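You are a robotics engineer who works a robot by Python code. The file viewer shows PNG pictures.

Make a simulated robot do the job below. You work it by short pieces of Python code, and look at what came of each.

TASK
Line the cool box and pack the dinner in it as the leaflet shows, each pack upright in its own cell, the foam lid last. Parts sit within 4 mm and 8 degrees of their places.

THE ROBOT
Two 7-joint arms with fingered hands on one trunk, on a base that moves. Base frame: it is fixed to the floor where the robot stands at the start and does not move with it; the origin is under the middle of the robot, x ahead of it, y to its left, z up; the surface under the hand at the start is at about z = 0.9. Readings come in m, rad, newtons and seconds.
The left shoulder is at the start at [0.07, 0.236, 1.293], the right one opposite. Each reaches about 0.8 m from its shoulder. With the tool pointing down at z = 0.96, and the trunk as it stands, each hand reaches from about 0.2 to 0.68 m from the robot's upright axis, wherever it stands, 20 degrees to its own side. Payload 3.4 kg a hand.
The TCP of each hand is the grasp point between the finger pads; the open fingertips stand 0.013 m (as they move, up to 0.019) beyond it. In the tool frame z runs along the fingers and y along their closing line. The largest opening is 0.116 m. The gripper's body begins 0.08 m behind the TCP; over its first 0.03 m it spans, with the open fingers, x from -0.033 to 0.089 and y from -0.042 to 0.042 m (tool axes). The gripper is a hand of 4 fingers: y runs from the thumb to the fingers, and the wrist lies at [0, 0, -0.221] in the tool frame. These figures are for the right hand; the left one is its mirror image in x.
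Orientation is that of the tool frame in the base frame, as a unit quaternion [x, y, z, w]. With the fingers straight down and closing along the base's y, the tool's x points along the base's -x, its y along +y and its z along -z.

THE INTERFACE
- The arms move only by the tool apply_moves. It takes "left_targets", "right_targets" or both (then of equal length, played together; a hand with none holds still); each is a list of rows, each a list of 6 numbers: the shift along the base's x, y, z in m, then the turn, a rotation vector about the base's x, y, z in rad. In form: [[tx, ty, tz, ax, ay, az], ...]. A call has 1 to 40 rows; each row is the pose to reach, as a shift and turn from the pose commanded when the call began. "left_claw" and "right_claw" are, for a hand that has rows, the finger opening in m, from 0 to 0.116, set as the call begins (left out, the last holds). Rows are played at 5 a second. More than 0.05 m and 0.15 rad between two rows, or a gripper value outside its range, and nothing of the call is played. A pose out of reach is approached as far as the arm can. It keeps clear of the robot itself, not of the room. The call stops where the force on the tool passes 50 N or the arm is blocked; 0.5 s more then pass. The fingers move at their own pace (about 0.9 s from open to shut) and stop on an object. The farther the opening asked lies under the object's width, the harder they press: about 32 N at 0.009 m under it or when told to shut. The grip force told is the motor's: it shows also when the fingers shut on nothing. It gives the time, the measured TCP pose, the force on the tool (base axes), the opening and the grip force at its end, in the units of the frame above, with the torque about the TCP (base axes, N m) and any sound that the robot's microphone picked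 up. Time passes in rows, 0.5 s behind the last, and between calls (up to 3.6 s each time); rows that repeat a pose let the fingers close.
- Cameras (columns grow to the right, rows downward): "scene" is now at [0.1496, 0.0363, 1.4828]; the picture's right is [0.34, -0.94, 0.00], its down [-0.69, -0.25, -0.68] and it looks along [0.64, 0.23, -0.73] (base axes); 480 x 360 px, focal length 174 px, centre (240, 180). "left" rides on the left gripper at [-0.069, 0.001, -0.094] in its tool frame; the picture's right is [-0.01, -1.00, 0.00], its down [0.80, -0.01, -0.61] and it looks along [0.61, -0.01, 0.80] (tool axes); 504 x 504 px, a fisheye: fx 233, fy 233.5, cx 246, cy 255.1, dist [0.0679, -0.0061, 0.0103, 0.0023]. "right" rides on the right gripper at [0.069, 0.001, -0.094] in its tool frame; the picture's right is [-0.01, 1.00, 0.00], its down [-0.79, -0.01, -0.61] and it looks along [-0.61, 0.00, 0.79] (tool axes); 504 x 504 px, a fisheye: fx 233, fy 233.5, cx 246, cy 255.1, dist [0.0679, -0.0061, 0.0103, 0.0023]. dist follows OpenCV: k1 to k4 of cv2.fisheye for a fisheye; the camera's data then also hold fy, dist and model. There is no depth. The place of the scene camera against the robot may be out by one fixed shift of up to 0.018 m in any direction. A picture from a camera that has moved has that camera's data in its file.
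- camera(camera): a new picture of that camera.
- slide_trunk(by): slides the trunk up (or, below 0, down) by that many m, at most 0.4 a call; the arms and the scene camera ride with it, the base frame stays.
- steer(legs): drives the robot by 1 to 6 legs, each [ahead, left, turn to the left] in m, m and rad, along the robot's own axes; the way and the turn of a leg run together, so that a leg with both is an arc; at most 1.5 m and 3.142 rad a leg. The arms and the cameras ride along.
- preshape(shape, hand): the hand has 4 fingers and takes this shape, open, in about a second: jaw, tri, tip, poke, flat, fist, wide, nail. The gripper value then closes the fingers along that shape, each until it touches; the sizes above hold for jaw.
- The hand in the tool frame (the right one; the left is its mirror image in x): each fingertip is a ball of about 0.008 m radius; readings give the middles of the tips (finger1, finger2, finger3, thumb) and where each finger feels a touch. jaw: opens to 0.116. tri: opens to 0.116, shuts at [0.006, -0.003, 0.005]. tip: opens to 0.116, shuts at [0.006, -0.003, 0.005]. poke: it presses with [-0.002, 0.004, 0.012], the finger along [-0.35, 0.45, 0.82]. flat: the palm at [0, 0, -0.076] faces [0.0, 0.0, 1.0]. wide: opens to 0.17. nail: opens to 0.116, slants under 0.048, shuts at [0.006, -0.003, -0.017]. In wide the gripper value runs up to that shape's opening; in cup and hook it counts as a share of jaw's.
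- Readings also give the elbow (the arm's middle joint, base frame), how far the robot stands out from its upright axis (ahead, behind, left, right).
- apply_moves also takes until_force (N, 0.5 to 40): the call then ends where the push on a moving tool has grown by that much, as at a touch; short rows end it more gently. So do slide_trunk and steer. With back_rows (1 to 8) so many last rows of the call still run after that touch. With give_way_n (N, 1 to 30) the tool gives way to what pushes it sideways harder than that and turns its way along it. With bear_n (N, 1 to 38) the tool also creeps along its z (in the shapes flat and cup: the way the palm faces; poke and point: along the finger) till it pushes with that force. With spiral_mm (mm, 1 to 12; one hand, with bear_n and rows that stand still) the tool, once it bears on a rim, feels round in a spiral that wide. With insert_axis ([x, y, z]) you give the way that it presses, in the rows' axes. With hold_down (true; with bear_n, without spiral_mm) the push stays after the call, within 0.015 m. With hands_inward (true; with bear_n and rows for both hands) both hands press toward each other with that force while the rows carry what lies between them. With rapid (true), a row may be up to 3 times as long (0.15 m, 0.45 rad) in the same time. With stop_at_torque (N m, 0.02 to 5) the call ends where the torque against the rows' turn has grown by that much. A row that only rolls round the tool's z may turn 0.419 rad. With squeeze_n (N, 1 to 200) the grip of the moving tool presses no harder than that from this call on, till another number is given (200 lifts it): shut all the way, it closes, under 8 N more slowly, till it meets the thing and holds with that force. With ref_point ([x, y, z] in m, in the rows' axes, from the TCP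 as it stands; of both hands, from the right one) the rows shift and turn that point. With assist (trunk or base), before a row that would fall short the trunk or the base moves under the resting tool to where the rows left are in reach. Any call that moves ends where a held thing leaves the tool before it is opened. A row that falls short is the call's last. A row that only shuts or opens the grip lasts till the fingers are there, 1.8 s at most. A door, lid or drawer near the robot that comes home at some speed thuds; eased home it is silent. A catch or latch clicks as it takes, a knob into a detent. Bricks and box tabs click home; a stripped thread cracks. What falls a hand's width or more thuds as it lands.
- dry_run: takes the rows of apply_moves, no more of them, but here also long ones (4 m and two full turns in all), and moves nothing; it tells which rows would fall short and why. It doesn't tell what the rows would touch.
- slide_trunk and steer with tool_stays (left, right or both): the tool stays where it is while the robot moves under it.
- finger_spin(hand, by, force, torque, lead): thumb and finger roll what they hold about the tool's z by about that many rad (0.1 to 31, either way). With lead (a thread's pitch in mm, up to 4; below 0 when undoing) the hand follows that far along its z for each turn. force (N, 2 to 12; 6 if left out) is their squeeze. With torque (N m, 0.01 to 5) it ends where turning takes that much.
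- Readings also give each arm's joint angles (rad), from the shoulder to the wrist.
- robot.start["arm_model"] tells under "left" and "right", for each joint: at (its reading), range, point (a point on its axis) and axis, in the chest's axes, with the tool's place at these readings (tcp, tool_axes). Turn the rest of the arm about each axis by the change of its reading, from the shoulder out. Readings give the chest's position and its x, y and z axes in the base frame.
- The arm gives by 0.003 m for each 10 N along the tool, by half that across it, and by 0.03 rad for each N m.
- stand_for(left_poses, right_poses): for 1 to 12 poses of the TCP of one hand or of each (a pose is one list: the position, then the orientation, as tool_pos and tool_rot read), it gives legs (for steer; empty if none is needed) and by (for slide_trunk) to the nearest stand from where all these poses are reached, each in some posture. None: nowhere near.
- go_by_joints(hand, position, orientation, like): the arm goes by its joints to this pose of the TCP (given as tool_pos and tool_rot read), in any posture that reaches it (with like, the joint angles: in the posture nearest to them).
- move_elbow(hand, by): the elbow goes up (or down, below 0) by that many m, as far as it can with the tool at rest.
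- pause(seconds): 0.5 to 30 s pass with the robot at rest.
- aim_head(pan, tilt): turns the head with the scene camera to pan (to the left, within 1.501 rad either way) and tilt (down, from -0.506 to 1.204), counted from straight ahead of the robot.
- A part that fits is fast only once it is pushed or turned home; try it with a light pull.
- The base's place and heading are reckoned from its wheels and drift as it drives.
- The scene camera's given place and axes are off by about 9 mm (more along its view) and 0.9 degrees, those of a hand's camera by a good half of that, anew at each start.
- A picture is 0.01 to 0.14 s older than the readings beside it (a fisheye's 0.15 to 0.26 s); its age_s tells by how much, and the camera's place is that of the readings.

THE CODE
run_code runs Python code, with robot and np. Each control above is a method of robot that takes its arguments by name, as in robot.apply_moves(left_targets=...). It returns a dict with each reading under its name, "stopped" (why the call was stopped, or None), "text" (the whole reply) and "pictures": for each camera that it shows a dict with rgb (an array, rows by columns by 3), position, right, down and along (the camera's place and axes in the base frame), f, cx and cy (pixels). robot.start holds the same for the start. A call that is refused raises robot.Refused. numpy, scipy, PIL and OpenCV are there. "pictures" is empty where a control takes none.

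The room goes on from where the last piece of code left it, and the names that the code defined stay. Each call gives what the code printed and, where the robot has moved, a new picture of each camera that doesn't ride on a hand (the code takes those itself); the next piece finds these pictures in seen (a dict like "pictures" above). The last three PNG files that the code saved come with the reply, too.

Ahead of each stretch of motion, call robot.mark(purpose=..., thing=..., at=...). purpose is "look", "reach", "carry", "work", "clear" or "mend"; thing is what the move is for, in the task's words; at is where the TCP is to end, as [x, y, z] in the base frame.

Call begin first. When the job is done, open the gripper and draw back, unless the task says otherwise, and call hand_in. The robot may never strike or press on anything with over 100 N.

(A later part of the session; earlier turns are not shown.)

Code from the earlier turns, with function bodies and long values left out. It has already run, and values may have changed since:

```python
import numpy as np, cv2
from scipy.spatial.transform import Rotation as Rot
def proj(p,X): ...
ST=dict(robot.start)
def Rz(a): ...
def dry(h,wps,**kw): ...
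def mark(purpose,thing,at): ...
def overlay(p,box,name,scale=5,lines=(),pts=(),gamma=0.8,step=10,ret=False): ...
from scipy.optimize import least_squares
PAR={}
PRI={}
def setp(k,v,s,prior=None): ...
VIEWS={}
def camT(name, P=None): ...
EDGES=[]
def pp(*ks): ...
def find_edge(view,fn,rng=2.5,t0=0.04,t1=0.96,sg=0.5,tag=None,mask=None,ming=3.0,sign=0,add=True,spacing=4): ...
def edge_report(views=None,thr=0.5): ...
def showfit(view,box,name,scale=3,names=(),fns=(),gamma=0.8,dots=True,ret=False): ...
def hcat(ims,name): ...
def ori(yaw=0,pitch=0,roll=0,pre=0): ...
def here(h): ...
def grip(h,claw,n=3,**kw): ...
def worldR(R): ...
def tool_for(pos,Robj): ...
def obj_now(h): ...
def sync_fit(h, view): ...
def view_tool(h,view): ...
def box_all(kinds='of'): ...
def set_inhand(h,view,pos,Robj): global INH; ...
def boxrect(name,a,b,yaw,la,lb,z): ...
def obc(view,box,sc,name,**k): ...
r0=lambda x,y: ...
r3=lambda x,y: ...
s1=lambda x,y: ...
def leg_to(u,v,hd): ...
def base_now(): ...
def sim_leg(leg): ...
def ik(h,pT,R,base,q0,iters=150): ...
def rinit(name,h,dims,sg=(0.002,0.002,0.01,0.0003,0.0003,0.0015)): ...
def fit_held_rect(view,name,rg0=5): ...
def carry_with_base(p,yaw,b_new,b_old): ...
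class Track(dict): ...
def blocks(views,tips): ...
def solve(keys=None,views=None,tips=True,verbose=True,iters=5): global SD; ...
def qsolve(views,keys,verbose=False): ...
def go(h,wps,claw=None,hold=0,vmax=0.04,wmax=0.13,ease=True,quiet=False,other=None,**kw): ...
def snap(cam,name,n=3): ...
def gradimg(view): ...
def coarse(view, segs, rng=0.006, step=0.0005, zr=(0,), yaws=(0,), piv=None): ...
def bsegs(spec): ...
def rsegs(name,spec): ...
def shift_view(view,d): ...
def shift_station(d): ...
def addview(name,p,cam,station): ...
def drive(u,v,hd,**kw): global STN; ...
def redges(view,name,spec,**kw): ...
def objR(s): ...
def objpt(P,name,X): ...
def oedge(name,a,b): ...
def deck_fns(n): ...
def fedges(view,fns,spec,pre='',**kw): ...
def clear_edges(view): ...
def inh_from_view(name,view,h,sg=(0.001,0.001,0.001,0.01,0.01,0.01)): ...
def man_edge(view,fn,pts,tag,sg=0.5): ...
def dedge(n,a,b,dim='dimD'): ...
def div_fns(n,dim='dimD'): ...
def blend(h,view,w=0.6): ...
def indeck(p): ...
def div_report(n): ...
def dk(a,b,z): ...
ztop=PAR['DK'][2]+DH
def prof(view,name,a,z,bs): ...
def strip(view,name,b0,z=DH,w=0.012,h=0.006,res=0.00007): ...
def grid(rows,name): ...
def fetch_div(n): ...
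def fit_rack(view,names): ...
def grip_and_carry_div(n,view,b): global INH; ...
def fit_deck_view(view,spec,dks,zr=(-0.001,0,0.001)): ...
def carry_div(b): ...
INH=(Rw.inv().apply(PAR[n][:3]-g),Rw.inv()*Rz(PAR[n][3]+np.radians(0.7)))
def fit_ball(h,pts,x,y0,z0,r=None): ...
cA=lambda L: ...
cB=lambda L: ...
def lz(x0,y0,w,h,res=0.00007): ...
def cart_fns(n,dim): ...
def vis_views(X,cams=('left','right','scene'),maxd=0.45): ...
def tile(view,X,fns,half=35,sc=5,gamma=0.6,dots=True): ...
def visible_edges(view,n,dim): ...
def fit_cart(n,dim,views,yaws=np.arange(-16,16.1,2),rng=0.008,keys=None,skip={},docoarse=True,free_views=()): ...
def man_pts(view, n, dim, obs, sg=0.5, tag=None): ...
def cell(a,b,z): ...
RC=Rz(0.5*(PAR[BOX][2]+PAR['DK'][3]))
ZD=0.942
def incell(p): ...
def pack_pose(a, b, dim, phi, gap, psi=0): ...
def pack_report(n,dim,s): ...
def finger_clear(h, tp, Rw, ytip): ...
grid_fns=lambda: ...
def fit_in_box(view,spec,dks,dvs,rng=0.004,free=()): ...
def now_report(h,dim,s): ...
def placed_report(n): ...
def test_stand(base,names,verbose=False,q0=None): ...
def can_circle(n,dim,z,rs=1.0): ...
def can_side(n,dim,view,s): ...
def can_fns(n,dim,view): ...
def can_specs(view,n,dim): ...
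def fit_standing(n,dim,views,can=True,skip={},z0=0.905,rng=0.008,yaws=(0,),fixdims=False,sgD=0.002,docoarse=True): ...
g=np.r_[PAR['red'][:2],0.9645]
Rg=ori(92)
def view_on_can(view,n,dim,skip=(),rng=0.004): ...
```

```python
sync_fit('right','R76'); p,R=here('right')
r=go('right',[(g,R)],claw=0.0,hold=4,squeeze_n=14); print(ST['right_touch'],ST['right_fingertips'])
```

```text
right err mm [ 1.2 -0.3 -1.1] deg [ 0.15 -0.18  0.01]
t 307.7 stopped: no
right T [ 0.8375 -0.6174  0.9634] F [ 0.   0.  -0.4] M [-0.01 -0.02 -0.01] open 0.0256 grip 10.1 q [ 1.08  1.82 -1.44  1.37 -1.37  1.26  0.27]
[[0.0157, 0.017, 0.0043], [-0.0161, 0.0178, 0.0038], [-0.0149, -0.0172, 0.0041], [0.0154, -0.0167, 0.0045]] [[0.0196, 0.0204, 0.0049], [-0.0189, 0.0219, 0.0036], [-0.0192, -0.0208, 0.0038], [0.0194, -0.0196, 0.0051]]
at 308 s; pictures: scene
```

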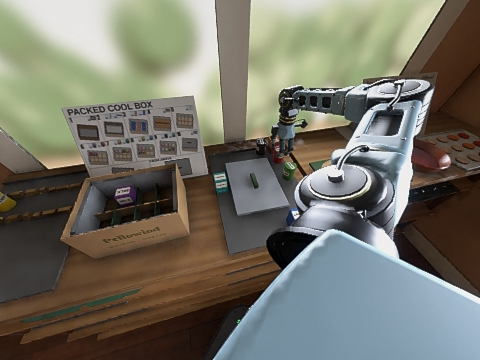

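```python
snap('right','R77'); view_on_can('R77','red','d_red',skip=('s1','s2'))
```

```text
R77 tool [ 0.8372 -0.6179  0.9634] vs cmd mm [ 1.  -0.8 -1.1] deg [-0.04 -0.07  0.01]
n 53 median|r| 0.33 rms 0.39
tool [ 0.8375 -0.6182  0.9628] cmd [ 0.8363 -0.6171  0.9645] in tool [-1.1  1.2 -3.2]
at 308 s; pictures: a.png
```

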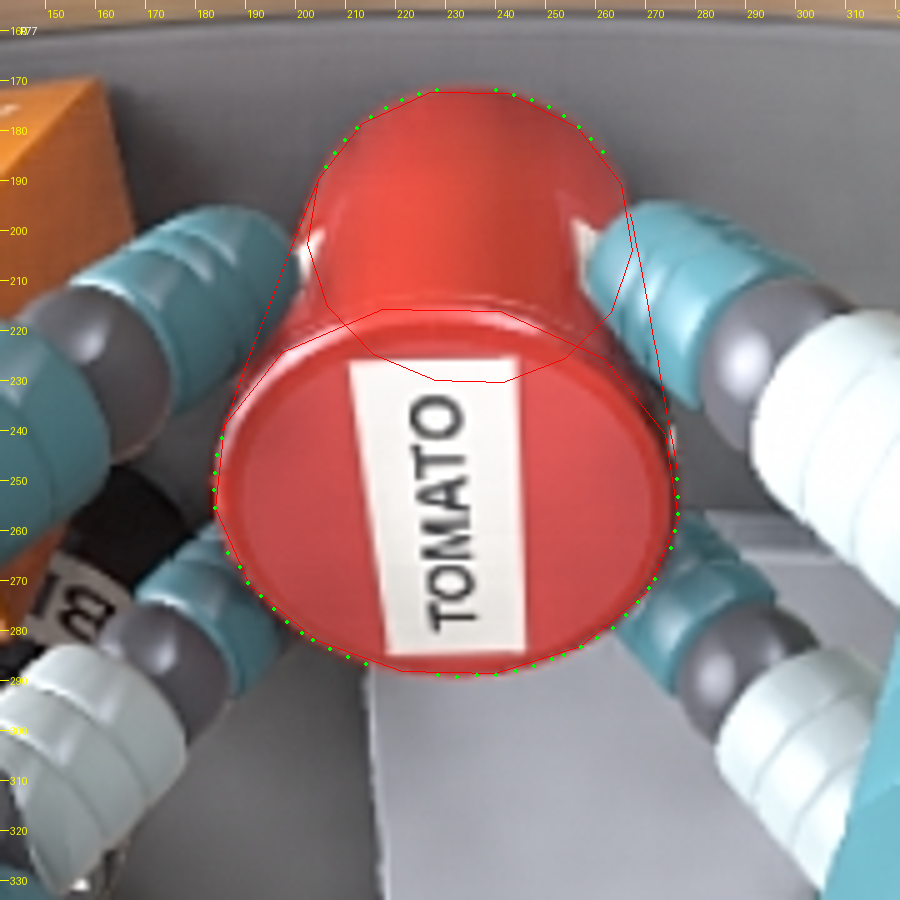

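```python
def can_pose(a,b,dim,phi,psi,gap):
    D,_,H=PAR[dim]; lean=np.array([-np.sign(a)*phi,-np.sign(b)*psi,0.]); ang=np.linalg.norm(lean); dn=lean/ang
    Ro=RC*Rot.from_rotvec(np.radians(ang)*np.cross([0,0,1],dn)); piv=dn*(D/2-0.001)
    return cell(a+piv[0],b+piv[1],ZD+gap)-Ro.apply(piv+[0,0,-H]),Ro
def can_report(pos,Ro,dim):
    D,_,H=PAR[dim]; ax=(RC.inv()*Ro).apply([0,0,1]); dn=np.r_[ax[:2],0]/np.linalg.norm(ax[:2]); Rt=RC*Rot.from_rotvec(np.arcsin(np.linalg.norm(ax[:2]))*np.cross([0,0,1],dn))
    piv=incell(pos+Rt.apply(dn*(D/2-0.001)+[0,0,-H])); c=piv-dn*(D/2-0.001)
    print('will stand at a %.1f b %.1f, gap %.1f mm, lean a %.1f b %.1f deg'%(*(1000*c),*np.degrees(ax[:2]))); return c
set_inhand('right','R77',PAR['red'][:3],Rz(np.radians(2)))
INH=(np.array([-0.0006,0.0007,INH[0][2]]),INH[1])
tgt=(0.042,0.087)
for phi in (5,6,7):
    tp,Rb_=tool_for(*can_pose(*tgt,'d_red',phi,2.5,0)); print(phi,finger_clear('right',tp,worldR(Rb_),0.021),finger_clear('right',tp,worldR(Rb_),0.027))
pq,Rq=obj_now('right'); pf,Rf=can_pose(*tgt,'d_red',6.5,2.5,0.015)
pre=can_pose(*tgt,'d_red',6.5,2.5,0.055)[0]
wp=[tool_for(pos,Ro)+(vm,) for pos,Ro,vm in [(pq+[0,0,0.03],Rq,0.015),(pq+[-0.015,0.02,0.11],Rq,0.04),(np.array([0.74,-0.33,1.122]),RC,0.048),(np.r_[pf[:2]+[0,-0.02],1.12],Rf,0.048),(pf+[0,-0.001,0.08],Rf,0.02),(pre+[0,-0.001,0],Rf,0.015)]]
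d=dry('right',wp+[tool_for(pf,Rf)])
mark('carry','tomato can',tool_for(*can_pose(*tgt,'d_red',6.5,2.5,0))[0])
```

```text
tool [ 0.8375 -0.6182  0.9628] in hand [-1.1  1.2 -3.2]
5 {'back': 3.1, 'left': 4.6} {'back': -0.1, 'left': 4.6}
6 {'back': 4.8, 'left': 4.6} {'back': 1.6, 'left': 4.5}
7 {'back': 6.5, 'left': 4.6} {'back': 3.3, 'left': 4.5}
23 rows: every row is in reach
right fingertips at the last pose, as now bent (base frame): [[0.618, 0.237, 1.01], [0.602, 0.271, 1.013], [0.641, 0.288, 1.017], [0.656, 0.253, 1.014]]
at 308 s; pictures: scene
```

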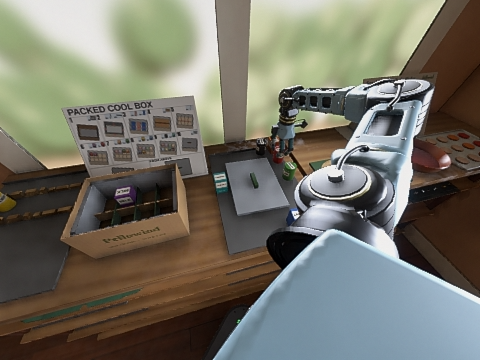

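```python
r=go('right',wp,hold=1); print(ST['right_touch'])
```

```text
right err mm [-1.9  2.3  2.1] deg [0.14 0.23 0.09]
t 313.9 stopped: no
right T [0.6935 0.0093 1.0592] F [ 0.2  0.1 -0.7] M [-0.02 -0.01  0.  ] open 0.0258 grip 14.2 q [ 1.51  0.26 -1.35  0.96 -1.84  1.64  1.41]
[[0.0158, 0.0156, 0.0038], [-0.0158, 0.0181, 0.0043], [-0.0158, -0.0173, 0.004], [0.0141, -0.0157, 0.0032]]
at 314 s; pictures: scene
```

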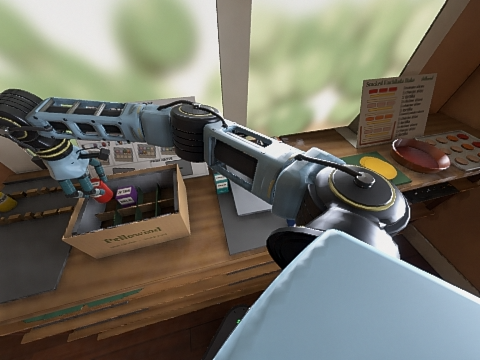

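```python
snap('right','R78')
inh_from_view('HC','R78','right',(0.002,0.002,0.001,0.001,0.03,0.03)); fn=can_fns('HC','d_red','R78'); can_report(PAR['HC'][:3],objR(PAR['HC']),'d_red')
showfit('R78',(0,0,504,400),'a.png',2,fns=grid_fns()+box_all('o')+list(fn.values()),names=['WB','WL','WF'],gamma=0.8)
overlay(VIEWS['R78']['p'],(0,0,504,400),'b.png',2,step=20,gamma=0.8)
```

```text
R78 tool [0.6934 0.0092 1.0592] vs cmd mm [-1.9  2.2  2.1] deg [0.1  0.09 0.02]
will stand at a 40.0 b 88.4, gap 57.1 mm, lean a -6.4 b -2.6 deg
at 314 s; pictures: a.png, b.png
```

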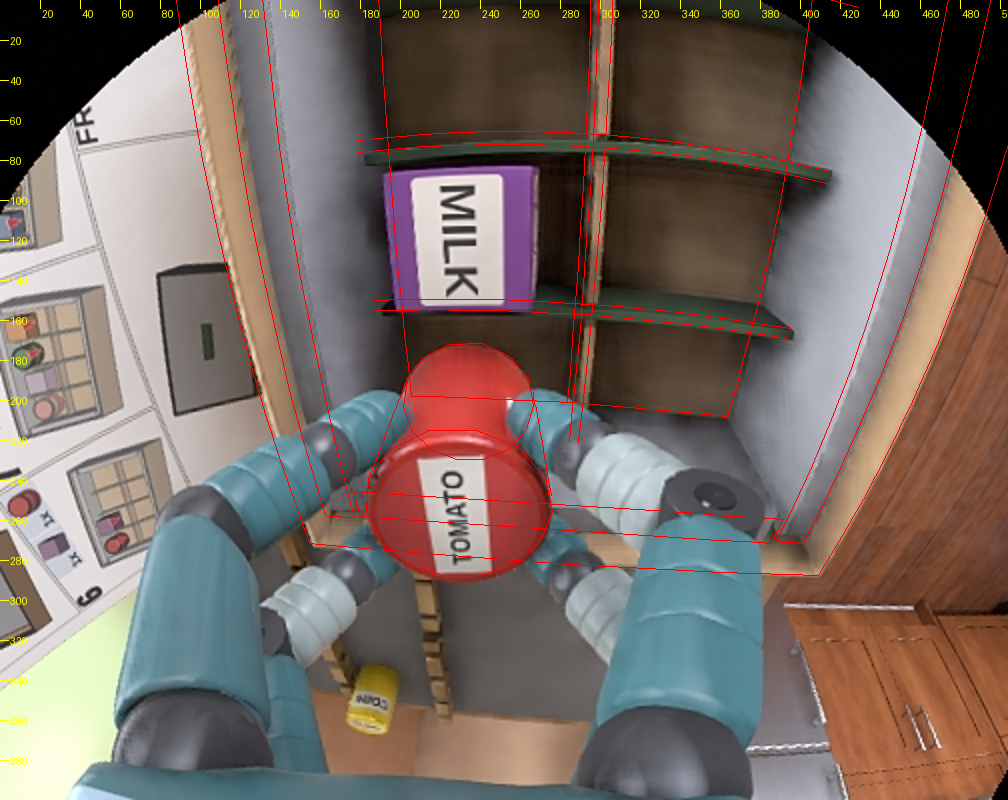

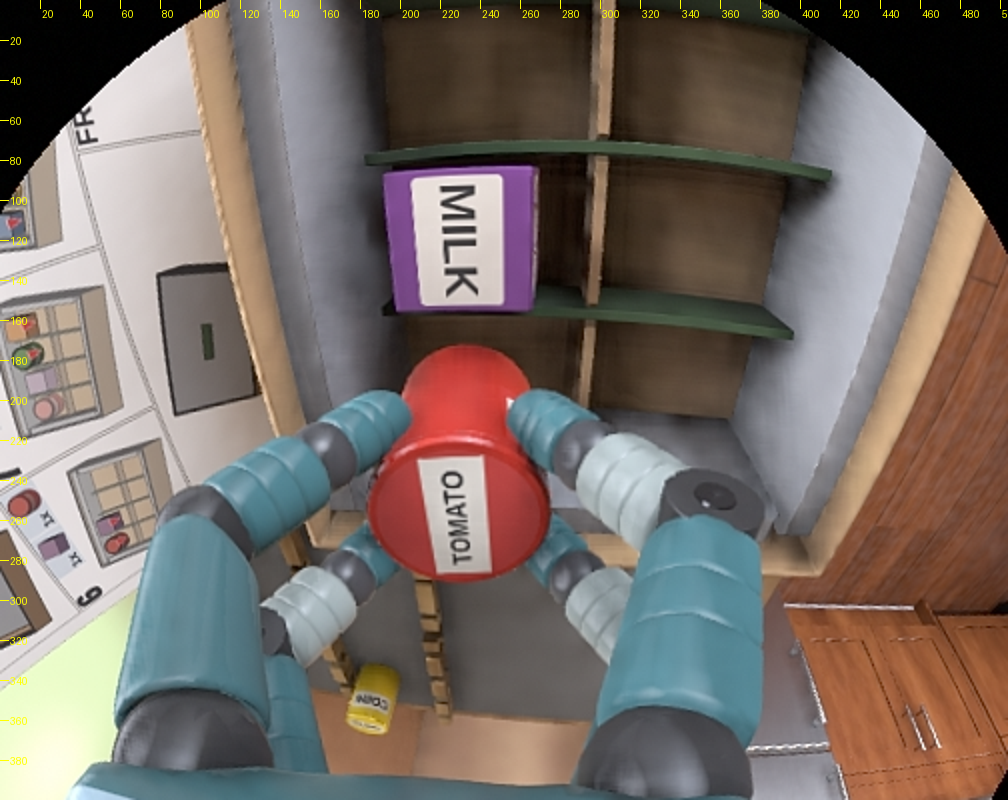

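```python
fit_in_box('R78',[('Fo',0.35,0.8),('No',0.55,0.95),('Lo',0.03,0.12)],[('sN',0.28,0.47),('sF',0.28,0.47),('sN',0.54,0.72),('sF',0.54,0.72),('sN',0.79,0.9),('sF',0.79,0.9),('L',0.03,0.4),('N',0.3,0.42),('N',0.55,0.7),('N',0.82,0.97),('F',0.3,0.42),('F',0.82,0.95)],
 [('V2','tR',0.03,0.45),('V2','tR',0.55,0.97),('V2','tL',0.03,0.45),('V1','tL',0.03,0.45)],free=['V2','V1'])
def fit_held_can(view,n,dim,h,skip=('s1','s2')):
    inh_from_view(n,view,h,(0.002,0.002,0.0005,0.0001,0.02,0.02))
    for it in range(2):
        for k,(f,a,b) in can_specs(view,n,dim).items():
            if k not in skip: find_edge(view,f,t0=a,t1=b,tag=n+'_'+k,rng=2.5-it,ming=2,spacing=3)
        solve(keys=[n],views=[view],tips=False,verbose=False)
    return can_report(PAR[n][:3],objR(PAR[n]),dim)
fit_held_can('R78','HC','d_red','right'); fn=can_fns('HC','d_red','R78')
for n in ('V1','V2'): div_report(n)
showfit('R78',(0,0,504,400),'a.png',2,fns=grid_fns()+box_all('o')+list(fn.values())+list(cart_fns('Pmilk','dMilk').values())[:4],names=['WB','WL','WF'],gamma=0.8)
```

```text
n 248 median|r| 0.38 rms 0.72
R78 boxFo0 26 0.45 0.71
R78 DKN9 7 0.69 0.15
R78 DKF10 8 -0.72 0.47
R78 dv2 19 -0.25 1.03
view shift [-1.5  1.  -1. ]
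v_R78 [-1.1 -0.6 -1.6  1.  -5.2  1.9] +- [0.2 0.3 0.2 1.2 1.  1. ]
will stand at a 42.2 b 87.4, gap 57.9 mm, lean a -6.9 b -0.7 deg
top [ 0.04 57.99 36.35] bottom [ 0.   58.08  0.75] rot [0.14 0.05 0.3 ]
top [ 0.03 -0.47 36.18] bottom [ 0.   -0.37  0.58] rot [ 0.16  0.06 -0.14]
at 314 s; pictures: a.png
```

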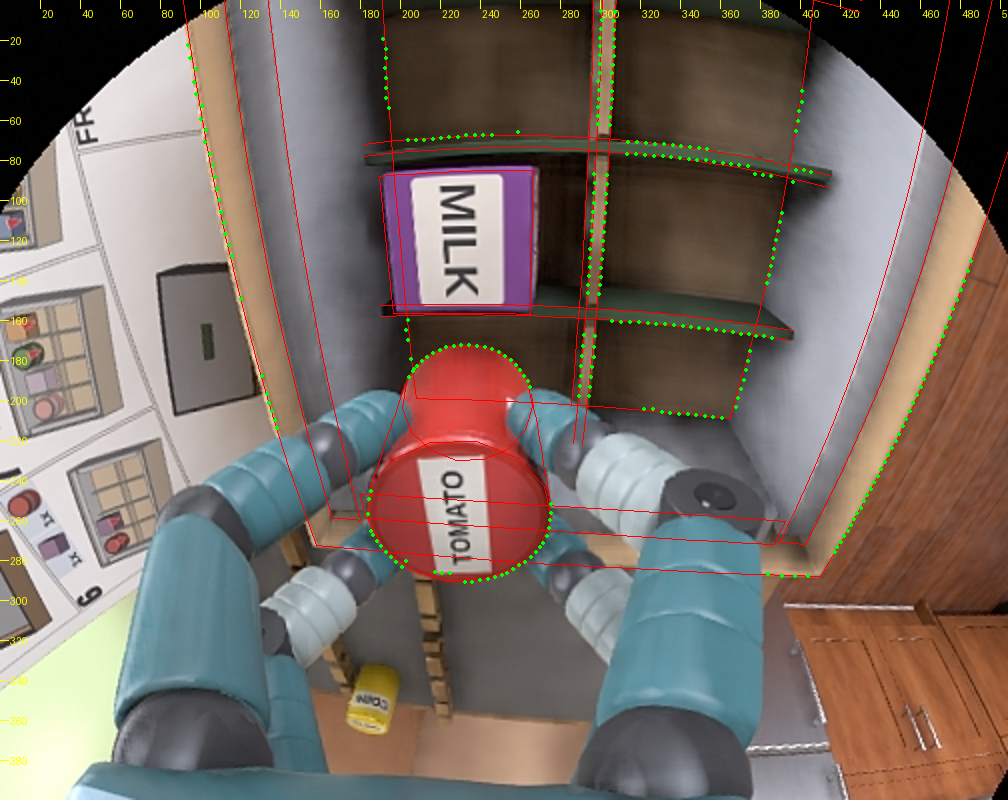

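```python
def lower(h,view,c,tgt,ytips,force=3.0,extra=0.003,pause_gap=None):
    tp,Rw=view_tool(h,view); dxy=RC.apply([tgt[0]-c[0],tgt[1]-c[1],0]); gap=c[2]
    print('shift',(1000*dxy).round(1),[finger_clear(h,tp+dxy-[0,0,gap],Rw,y) for y in ytips])
    sync_fit(h,view); p,R=here(h)
    wp=[(p+dxy-[0,0,min(0.012,gap*0.4)],R,0.004)]+([(p+dxy-[0,0,gap-0.008],R,0.005)] if gap>0.022 else [])+[(p+dxy-[0,0,gap+extra],R,0.0018)]
    r=go(h,wp,until_force=force); print('went down',(1000*(p-here(h)[0])).round(1),'of',round(1000*gap,1)); return r
c=can_report(PAR['HC'][:3],objR(PAR['HC']),'d_red')
r=lower('right','R78',c,(0.042,0.087),(0.021,0.027))
```

```text
will stand at a 42.2 b 87.4, gap 57.9 mm, lean a -6.9 b -0.7 deg
shift [-0.2 -0.4  0. ] [{'back': 6.3, 'left': 5.2}, {'back': 3.1, 'left': 5.1}]
right err mm [-1.5  1.   4.2] deg [-0.03  0.22  0.18]
t 317.9 stopped: stopped in row 17 (right hand): the force on the tool changed by as much as
right T [0.6933 0.0082 1.0034] F [ 0.9 -0.1 -0.1] M [ 0.01  0.02 -0.02] open 0.0263 grip 14.3 q [ 1.42  0.27 -1.39  0.96 -1.87  1.54  1.42]
went down [ 0.2  0.4 56.7] of 57.9
at 318 s; pictures: scene
```

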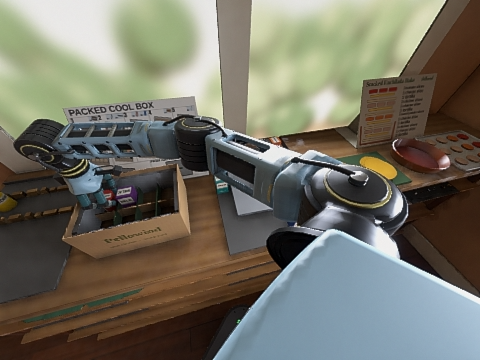

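```python
snap('right','R79'); print(ST['right_touch'])
fit_in_box('R79',[('No',0.6,0.95)],[('sN',0.3,0.47),('sF',0.3,0.47),('sN',0.54,0.72),('sF',0.54,0.72),('L',0.03,0.2),('N',0.35,0.42),('N',0.55,0.7),('N',0.82,0.97)],
 [('V2','tR',0.03,0.45),('V2','tL',0.03,0.45),('V1','tL',0.03,0.35)])
inh_from_view('HC2','R79','right'); can_report(PAR['HC2'][:3],objR(PAR['HC2']),'d_red'); fn=can_fns('HC2','d_red','R79')
print([finger_clear('right',*view_tool('right','R79'),y) for y in (0.021,0.027)])
showfit('R79',(0,0,504,400),'a.png',2,fns=grid_fns()+box_all('o')+list(fn.values())+list(cart_fns('Pmilk','dMilk').values())[:4],names=['WB','WL','WF'],gamma=0.8)
```

```text
R79 tool [0.6948 0.0075 1.0032] vs cmd mm [-0.1  0.3 -0.2] deg [-0.14  0.22  0.25]
[[0.0164, 0.0154, 0.0033], [-0.0157, 0.0174, 0.0038], [-0.016, -0.0169, 0.0038], [0.0153, -0.0157, 0.0037]]
n 175 median|r| 0.54 rms 0.83
R79 dv0 20 -0.26 0.97
R79 boxNo0 20 -0.74 0.16
R79 DKN6 7 0.51 0.26
R79 DKN7 9 0.64 0.31
R79 dv1 28 -0.36 1.04
view shift [-1.  -0.5  1. ]
v_R79 [-0.9 -0.4  0.2 -0.1 -4.7  2.1] +- [0.1 0.2 0.2 1.3 1.1 1.2]
will stand at a 42.9 b 86.2, gap 0.9 mm, lean a -6.5 b -2.4 deg
[{'back': 5.3, 'left': 5.1}, {'back': 2.0, 'left': 5.1}]
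at 318 s; pictures: a.png
```

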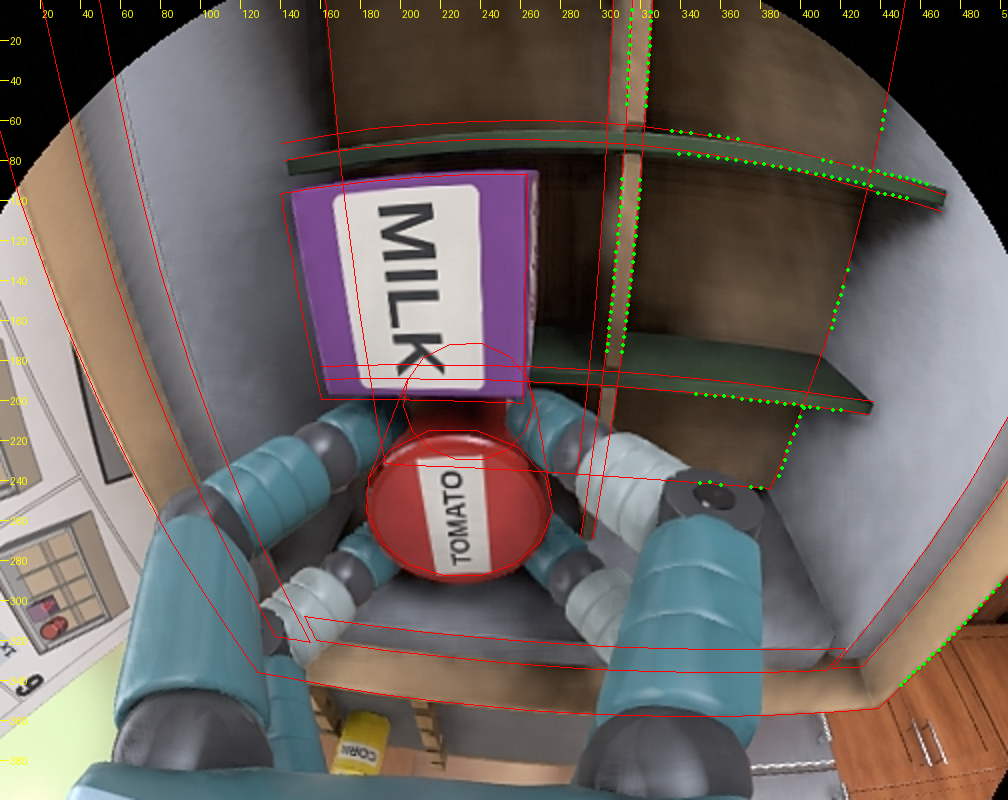

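```python
def release(h,thing,opening,s,up=0.07):
    p,R=here(h); mark('clear',thing,p+[0,0,up])
    grip(h,opening,n=2,quiet=True)
    return go(h,[(p+RC.apply([0.001*s,0,0.016]),R,0.004),(p+[0,0,up],R,0.025)],hold=1)
r=release('right','tomato can',0.038,1)
```

```text
right err mm [-2.   0.7 -0.9] deg [0.06 0.29 0.25]
t 321.2 stopped: no
right T [0.6928 0.0079 1.0725] F [-0.9 -0.8 -0.3] M [ 0.01 -0.02  0.02] open 0.0384 grip 0.0 q [ 1.54  0.26 -1.35  0.96 -1.83  1.66  1.41]
at 321 s; pictures: scene
```

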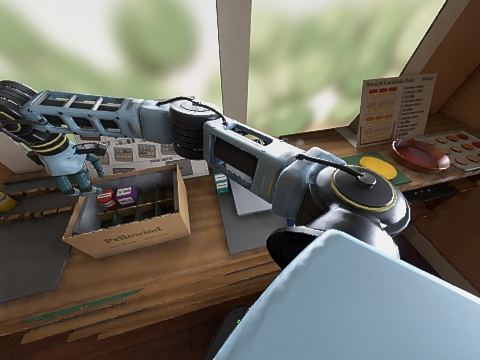

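```python
snap('right','R80')
setp('V2',list(dk(0,0,ztop))+[PAR['DK'][3]+np.radians(1.7),0,0],[0.0007,0.0007,0.0005,0.02,0.02,0.003])
fit_in_box('R80',[('Fo',0.3,0.8),('No',0.5,0.95),('Lo',0.03,0.12)],[('sN',0.28,0.47),('sF',0.28,0.47),('sN',0.54,0.72),('sF',0.54,0.72),('sN',0.79,0.9),('sF',0.79,0.9),('L',0.03,0.4),('N',0.3,0.42),('N',0.55,0.7),('N',0.82,0.97),('F',0.3,0.42),('F',0.82,0.95)],
 [('V2','tR',0.03,0.45),('V2','tR',0.55,0.97),('V2','tL',0.03,0.45),('V1','tL',0.03,0.45)],free=['V2','V1'])
def fit_placed_can(view,n,dim,a,b,segs=None):
    setp(n,list(cell(a,b,ZD+0.0004+PAR[dim][2]))+[0,0,0],[0.005,0.005,0.0004,0.0001,0.0001,0.0001]); f=can_circle(n,dim,0)
    if segs is None: sp={k:s for k,s in can_specs(view,n,dim).items() if k[0]=='t'}
    else: sp={str(i):(f,x,y) for i,(x,y) in enumerate(segs)}
    d=coarse(view,list(sp.values()),rng=0.005); PAR[n]=PAR[n]+np.r_[d,0,0,0]
    for it in range(2):
        for k,(f,x,y) in sp.items(): find_edge(view,f,t0=x,t1=y,tag=n+'_'+k,rng=1.5,ming=2,spacing=3)
        solve(keys=[n],views=[view],tips=False,verbose=False)
    placed_report(n)
fit_placed_can('R80','Pred','d_red',0.0425,0.087); fn=can_fns('Pred','d_red','R80')
for n in ('V1','V2'): div_report(n)
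showfit('R80',(60,0,460,330),'a.png',2.6,fns=grid_fns()+box_all('o')+list(fn.values())+list(cart_fns('Pmilk','dMilk').values())[:4],gamma=0.8)
```

```text
R80 tool [0.6944 0.0086 1.0726] vs cmd mm [-0.5  1.4 -0.8] deg [-0.13  0.2   0.18]
n 266 median|r| 0.26 rms 0.53
R80 boxFo0 34 0.53 0.58
R80 DKN8 9 0.52 0.28
R80 DKN9 8 0.65 0.11
R80 DKF10 8 -0.77 0.44
view shift [-1.5  1.5  0. ]
v_R80 [-0.8 -1.1 -0.5  0.4 -4.4  1.3] +- [0.2 0.3 0.3 1.3 1.1 1. ]
Pred cell frame [42.7 86.9 61.5] box [  42.    87.5 1003.5] deck [43.5 86.2 61.2] yaw -2.4
top [ 0.04 58.06 36.36] bottom [ 0.   58.15  0.76] rot [0.14 0.06 0.08]
top [ 0.02  0.34 36.18] bottom [-0.01  0.43  0.58] rot [0.15 0.05 1.86]
at 321 s; pictures: a.png
```

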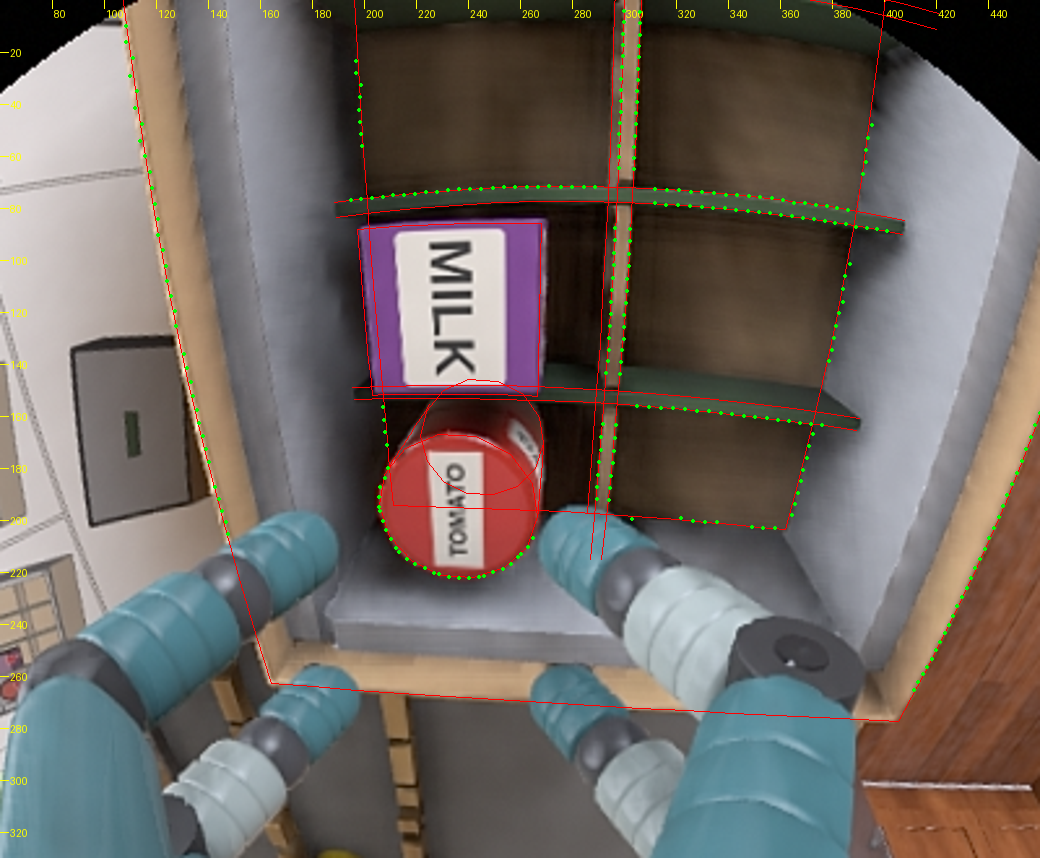

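```python
def to_hover(h,n,yaw,claw,thing,via,z=0.030):
    hov=PAR[n][:3]+[0,0,z]; Rg=ori(yaw)
    wp=[(np.array(v),Rg,0.048) for v in via]+[(hov+[0,0.004,0.05],Rg,0.048),(hov+[0,0,0.016],Rg,0.02),(hov,Rg,0.008)]
    d=dry(h,wp); assert 'every row is in reach' in d['text']
    mark('reach',thing,PAR[n][:3])
    return go(h,wp,claw=claw,hold=1)
PAR['d_green']=PAR['d_red'].copy(); PAR['green']=np.array([0.7325,-0.621,0.966,0,0,0])
r=to_hover('right','green',92,0.046,'salsa can',[(0.70,-0.25,1.085)])
```

```text
18 rows: every row is in reach
right fingertips at the last pose, as now bent (base frame): [[0.88, -0.337, 0.99], [0.864, -0.303, 0.991], [0.914, -0.281, 0.991], [0.929, -0.315, 0.991]]
right err mm [-2.4  2.1  0. ] deg [-0.07  0.09  0.3 ]
t 326.0 stopped: no
right T [ 0.7301 -0.6189  0.996 ] F [ 0.4 -0.1 -1. ] M [-0.05  0.03  0.  ] open 0.0461 grip 0.0 q [ 1.34  2.2  -1.59  1.89 -1.5   1.33  0.42]
at 326 s; pictures: scene
```

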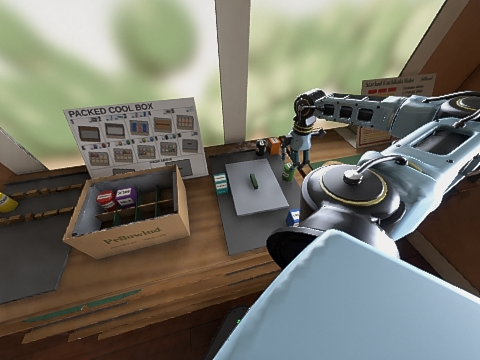

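```python
snap('right','R81')
redges('R81','lid',[('F',0.05,0.5),('R',0.03,0.3),('R',0.72,0.95),('L',0.35,0.6)],rng=3); qsolve(['R81'],[],True); pp('v_R81'); edge_report(['R81'])
fit_standing('green','d_green',['R81'])
fit_standing('orange','d_orange',['R81','R75'],can=False,yaws=np.arange(-6,7,2),rng=0.005,skip={'R75':['tL','NL','FL','bL','tR']})
tp,Rw=view_tool('right','R81'); print(tp,here('right')[0])
showfit('R81',(0,60,504,400),'a.png',2.4,fns=list(can_fns('green','d_green','R81').values())+list(cart_fns('orange','d_orange').values()),names=['lid'],gamma=0.8)
```

```text
R81 tool [ 0.7312 -0.6187  0.9958] vs cmd mm [-1.3  2.3 -0.2] deg [-0.15  0.09  0.37]
n 27 median|r| 0.33 rms 1.46
v_R81 [-1.  -0.8 -0.5  0.6 -0.6 -0.1] +- [0.6 0.4 0.7 1.3 1.4 1.5]
R81 lidF0 9 -0.04 1.2
R81 lidR2 8 0.09 0.91
green [ 732.1 -619.1  966.7] yaw -0.0 dims [46.7 46.7 61.7] res 0.2
orange [ 904.2 -620.   971.9] yaw 3.0 dims [37.9 41.9 66.9] res 0.48
[ 0.73229718 -0.61966435  0.99564683] [ 0.7325 -0.621   0.996 ]
at 326 s; pictures: a.png
```

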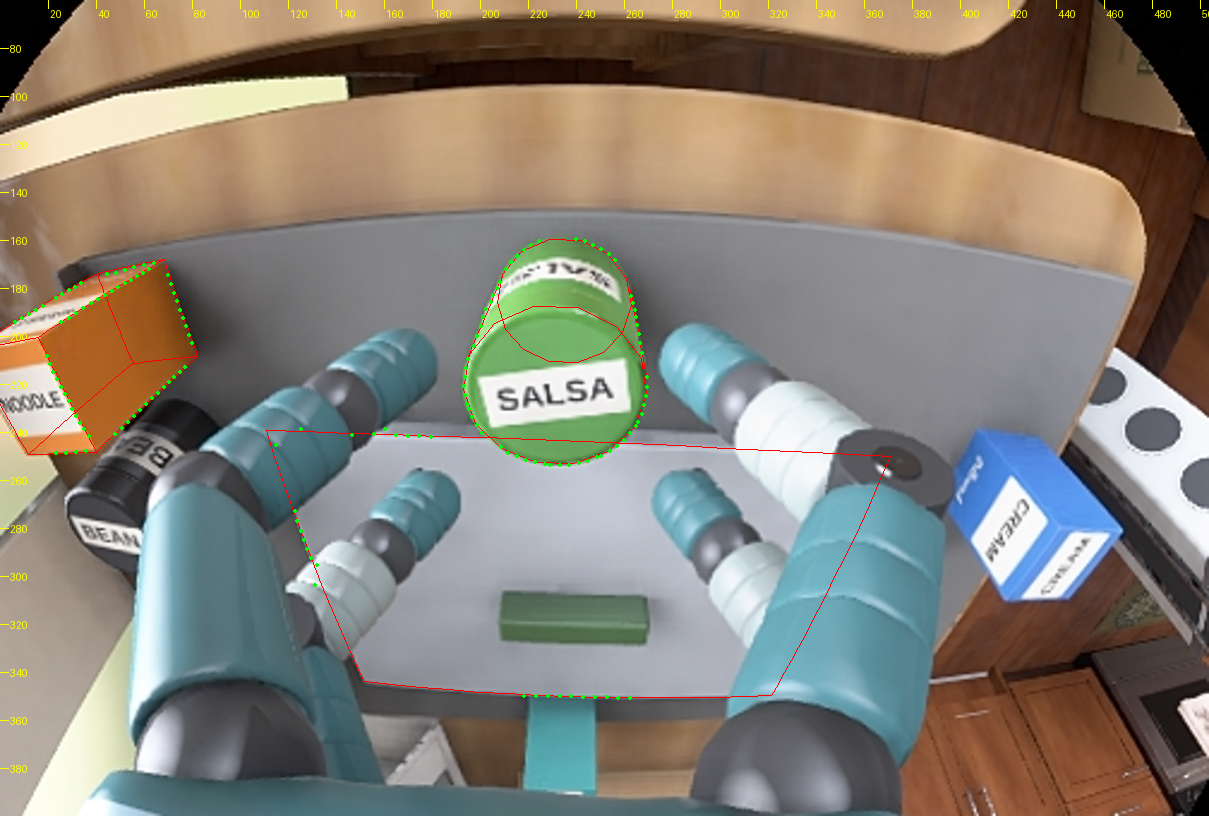

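```python
def pick(h,n,view,yaw,squeeze,bite,off=(0,0),w=0.8):
    blend(h,view,w); g=np.r_[PAR[n][:2]+off,PAR[n][2]-bite+0.005]; Rg=ori(yaw)
    go(h,[(g+[0,0,0.018],Rg,0.007),(g,Rg,0.007)],quiet=True)
    r=go(h,[(g,Rg)],claw=0.0,hold=4,squeeze_n=squeeze); print(ST[h+'_touch'],ST[h+'_fingertips']); return r
r=pick('right','green','R81',92,14,0.0075,(0.0006,-0.0006))
```

```text
right err mm [-1.5 -0.7 -0.6] deg [0.09 0.07 0.3 ]
t 329.6 stopped: no
right T [ 0.7312 -0.6204  0.9636] F [ 0.2  0.1 -0.2] M [-0.03  0.    0.01] open 0.0284 grip 9.3 q [ 1.32  2.16 -1.68  1.87 -1.52  1.23  0.42]
[[0.0145, 0.0168, 0.0042], [-0.0137, 0.019, 0.0044], [-0.015, -0.0169, 0.0046], [0.0151, -0.0161, 0.0036]] [[0.0187, 0.0215, 0.0039], [-0.0193, 0.022, 0.0037], [-0.0191, -0.0209, 0.0046], [0.0192, -0.0199, 0.004]]
at 330 s; pictures: scene
```

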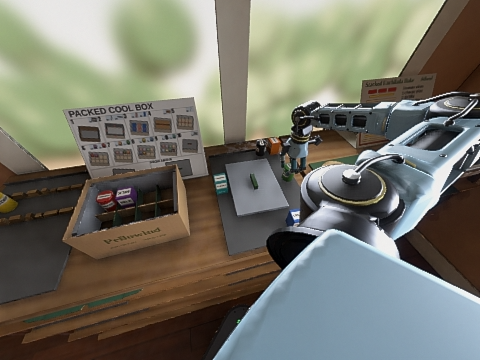

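```python
snap('right','R82'); view_on_can('R82','green','d_green',skip=('s1','s2'))
```

```text
R82 tool [ 0.7322 -0.6204  0.9634] vs cmd mm [-0.4 -0.6 -0.8] deg [-0.02  0.14  0.34]
n 51 median|r| 0.34 rms 0.45
tool [ 0.7328 -0.6203  0.9627] cmd [ 0.7327 -0.6197  0.9642] in tool [-1.2  0.7 -4. ]
at 330 s; pictures: a.png
```

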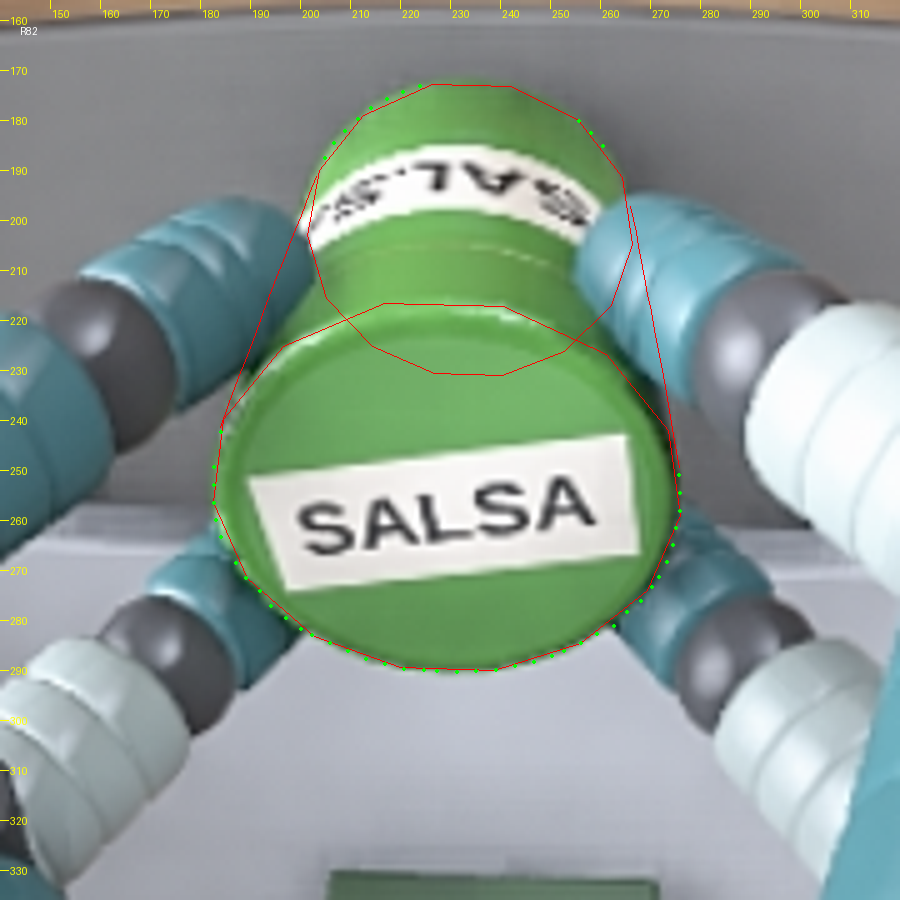

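```python
def carry_pack(h,thing,posef,via,gap=0.047,lift=(0,0.02)):
    pq,Rq=obj_now(h); pf,Rf=posef(gap); sv=np.sign(pq[1]-pf[1])
    wp=[(pq+[0,0,0.03],Rq,0.015),(pq+[lift[0],lift[1],0.105],Rq,0.04)]+[(np.array(v),RC,0.048) for v in via]+[(np.r_[pf[:2]+[0,0.02*sv],1.118],Rf,0.048),(np.r_[pf[:2],1.095],Rf,0.02),(pf+[0,0,0.012],Rf,0.018),(pf,Rf,0.008)]
    wp=[tool_for(pos,Ro)+(vm,) for pos,Ro,vm in wp]
    d=dry(h,wp+[tool_for(*posef(-0.002))]); assert 'every row is in reach' in d['text']
    mark('carry',thing,tool_for(*posef(0))[0])
    r=go(h,wp,hold=1); print(ST[h+'_touch']); return r
set_inhand('right','R82',PAR['green'][:3],Rz(np.radians(2)))
tgt=(0.042,-0.029)
tp,Rb_=tool_for(*can_pose(*tgt,'d_green',7,0,0)); print([finger_clear('right',tp,worldR(Rb_),y) for y in (0.021,0.027)])
r=carry_pack('right','salsa can',lambda gp:can_pose(*tgt,'d_green',7,0,gp),[(0.715,-0.36,1.12)])
```

```text
tool [ 0.7328 -0.6203  0.9627] in hand [-1.2  0.7 -4. ]
[{'back': 6.8}, {'back': 3.5}]
21 rows: every row is in reach
right fingertips at the last pose, as now bent (base frame): [[0.665, 0.131, 0.994], [0.649, 0.166, 0.994], [0.688, 0.183, 0.999], [0.702, 0.148, 0.999]]
right err mm [0.1 1.1 1.3] deg [ 0.17  0.1  -0.35]
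t 335.4 stopped: no
right T [ 0.6995 -0.1049  1.0503] F [ 0.3 -0.3 -1.3] M [ 0.01 -0.01  0.02] open 0.0269 grip 13.2 q [ 1.44  0.69 -1.36  1.53 -1.79  1.69  1.54]
[[0.0149, 0.0165, 0.0043], [-0.0151, 0.0173, 0.004], [-0.0152, -0.0179, 0.0039], [0.0157, -0.0162, 0.0041]]
at 335 s; pictures: scene
```

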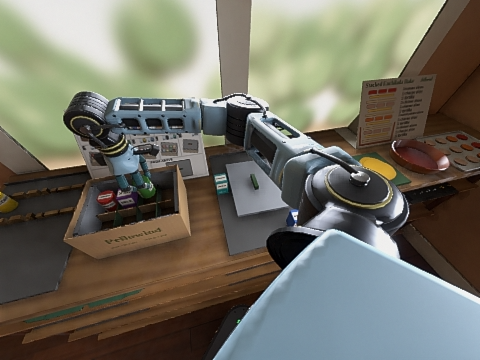

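```python
snap('right','R83')
fit_in_box('R83',[('Fo',0.03,0.35),('No',0.15,0.5),('Ro',0.2,0.8)],[('sN',0.03,0.22),('sF',0.03,0.22),('sN',0.29,0.38),('sF',0.29,0.38),('R',0.03,0.45),('R',0.55,0.97),('N',0.03,0.18),('N',0.3,0.42),('F',0.03,0.18)],
 [('V3','tL',0.03,0.45),('V3','tL',0.55,0.97),('V2','tL',0.03,0.25)],free=['V3'])
c=fit_held_can('R83','HC3','d_green','right'); fn=can_fns('HC3','d_green','R83'); div_report('V3')
showfit('R83',(0,0,504,400),'a.png',2,fns=grid_fns()+box_all('o')+list(fn.values()),names=['WB','WR','WF'],gamma=0.8)
```

```text
R83 tool [ 0.7003 -0.1055  1.0494] vs cmd mm [0.8 0.5 0.4] deg [ 0.04  0.14 -0.35]
n 262 median|r| 0.32 rms 0.61
R83 boxFo0 31 0.66 0.36
R83 DKR5 21 0.57 0.23
R83 DKF8 10 -0.67 0.29
R83 dv2 7 -1.07 0.65
view shift [-0.5 -2.  -1. ]
v_R83 [ 0.   1.8  0.5  1.6 -3.9  1.1] +- [0.2 0.2 0.1 1.1 1.1 1.1]
will stand at a 43.4 b -29.0, gap 48.0 mm, lean a -7.9 b 1.1 deg
top [  0.04 -58.58  35.99] bottom [  0.   -58.5    0.39] rot [0.13 0.05 0.29]
at 335 s; pictures: a.png
```

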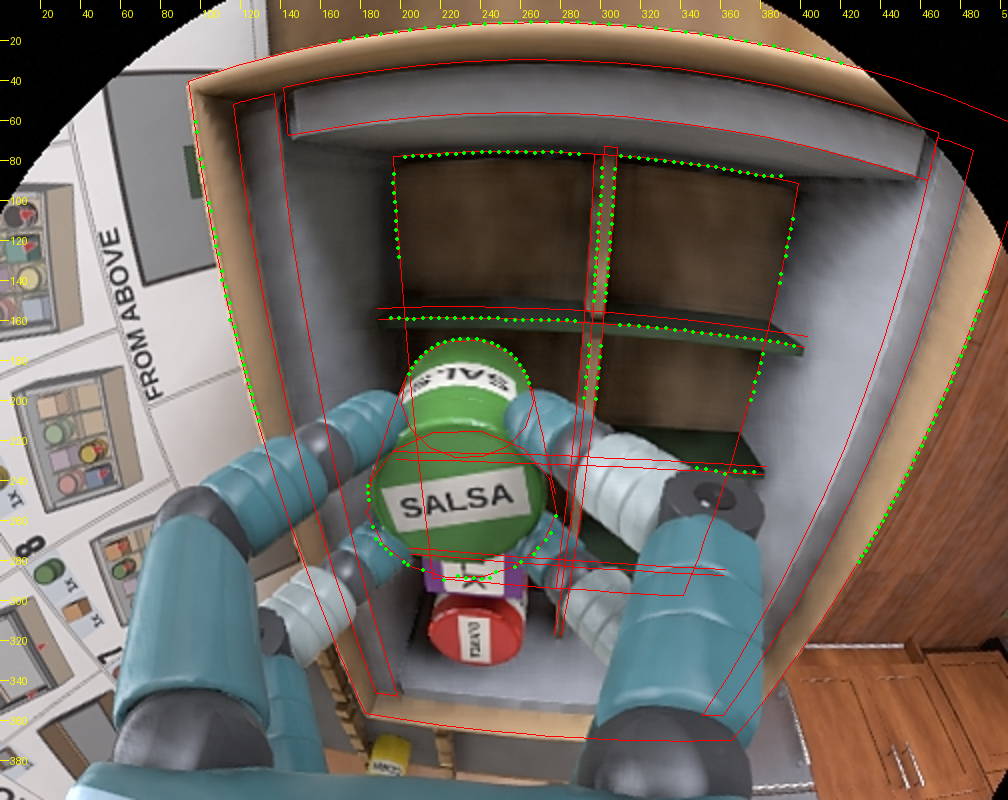

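```python
hcat([overlay(VIEWS[v]['p'],(160,160,300,300),'',4.5,gamma=0.7,ret=True) for v in ('R82','R83')],'a.png')
print(r['text'][:900])
```

```text
clock: 335.4
left_tool_pos: [0.1718, 0.141, 1.0486]
left_tool_rot: [0.998, -0.07, -0.002, 0.002]
left_ft_force: [-0.5, -0.8, -0.2]
left_moment: [0.0, 0.01, -0.02]
left_opening: 0.0464
left_grip_force: 0.1
left_shape: jaw
left_fingertips: [[-0.0195, 0.0318, 0.0044], [0.0191, 0.0314, 0.0047], [0.0188, -0.0309, 0.0054], [-0.0183, -0.031, 0.0038]]
left_joint angles: [1.182, 1.356, -1.119, 2.428, -1.571, 1.679, 1.328]
left_elbow: [-0.1235, 0.0794, 1.2383]
right_tool_pos: [0.6771, 0.1574, 1.0503]
right_tool_rot: [0.837, -0.544, 0.031, -0.05]
right_ft_force: [0.4, -0.2, -1.3]
right_moment: [0.01, -0.01, 0.02]
right_opening: 0.0269
right_grip_force: 13.2
right_shape: jaw
right_fingertips: [[0.0193, 0.0184, 0.0035], [-0.0191, 0.0203, 0.004], [-0.0191, -0.0209, 0.0046], [0.0186, -0.0195, 0.0038]]
right_touch: [[0.0149, 0.0165, 0.0043], [-0.0151, 0.0173, 0.004], [-0.0152, -0.0179, 0.0039], [0.0157,
at 335 s; pictures: a.png
```

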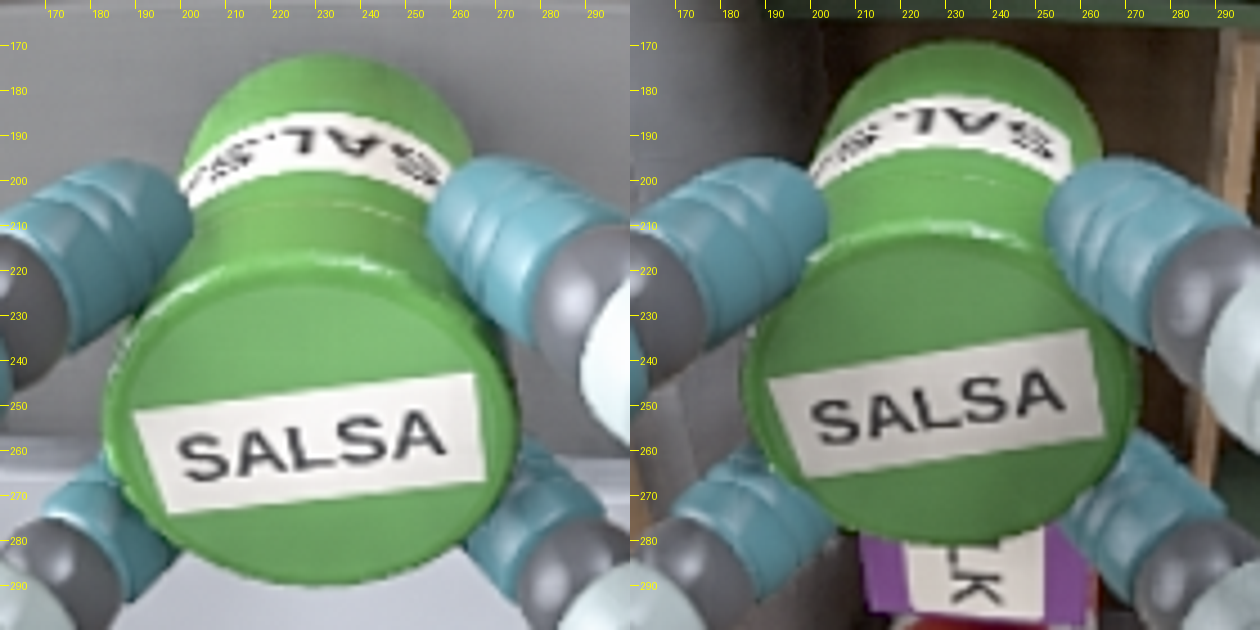

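```python
snap('right','R84'); PAR['v_R84']=PAR['v_R83'].copy()
a=VIEWS['R83']['p']['rgb'];b=VIEWS['R84']['p']['rgb']; print(a[274:286,232,2].round(),b[274:286,232,2].round())
INH=(INH[0]+[0,0,0.005],INH[1])
def fit_held_can(view,n,dim,h,skip=('s1','s2'),sz=0.0005,st=0.02):
    inh_from_view(n,view,h,(0.002,0.002,sz,0.0001,st,st)); EDGES[:]=[e for e in EDGES if not(e['view']==view and str(e['tag']).startswith(n+'_'))]
    for it in range(2):
        for k,(f,a,b) in can_specs(view,n,dim).items():
            if k not in skip: find_edge(view,f,t0=a,t1=b,tag=n+'_'+k,rng=2.5-it,ming=2,spacing=3)
        solve(keys=[n],views=[view],tips=False,verbose=False)
    tp,Rw=view_tool(h,view); print('in tool',(1000*Rw.inv().apply(PAR[n][:3]-tp)).round(1))
    return can_report(PAR[n][:3],objR(PAR[n]),dim)
c=fit_held_can('R83','HC3','d_green','right',sz=0.003,st=0.01); fn=can_fns('HC3','d_green','R83')
showfit('R83',(160,160,300,300),'a.png',5,fns=list(fn.values()),gamma=0.7)
```

```text
R84 tool [ 0.7003 -0.1055  1.0494] vs cmd mm [0.8 0.5 0.4] deg [ 0.04  0.14 -0.35]
[ 40.  40.  39.  40.  40.  33.  24.  49.  89.  72.  71. 107.] [ 46.  44.  44.  44.  46.  37.  28.  54.  97.  79.  76. 117.]
in tool [-1.4  0.3  1.7]
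will stand at a 44.3 b -27.4, gap 42.5 mm, lean a -6.9 b 0.5 deg
at 335 s; pictures: a.png
```

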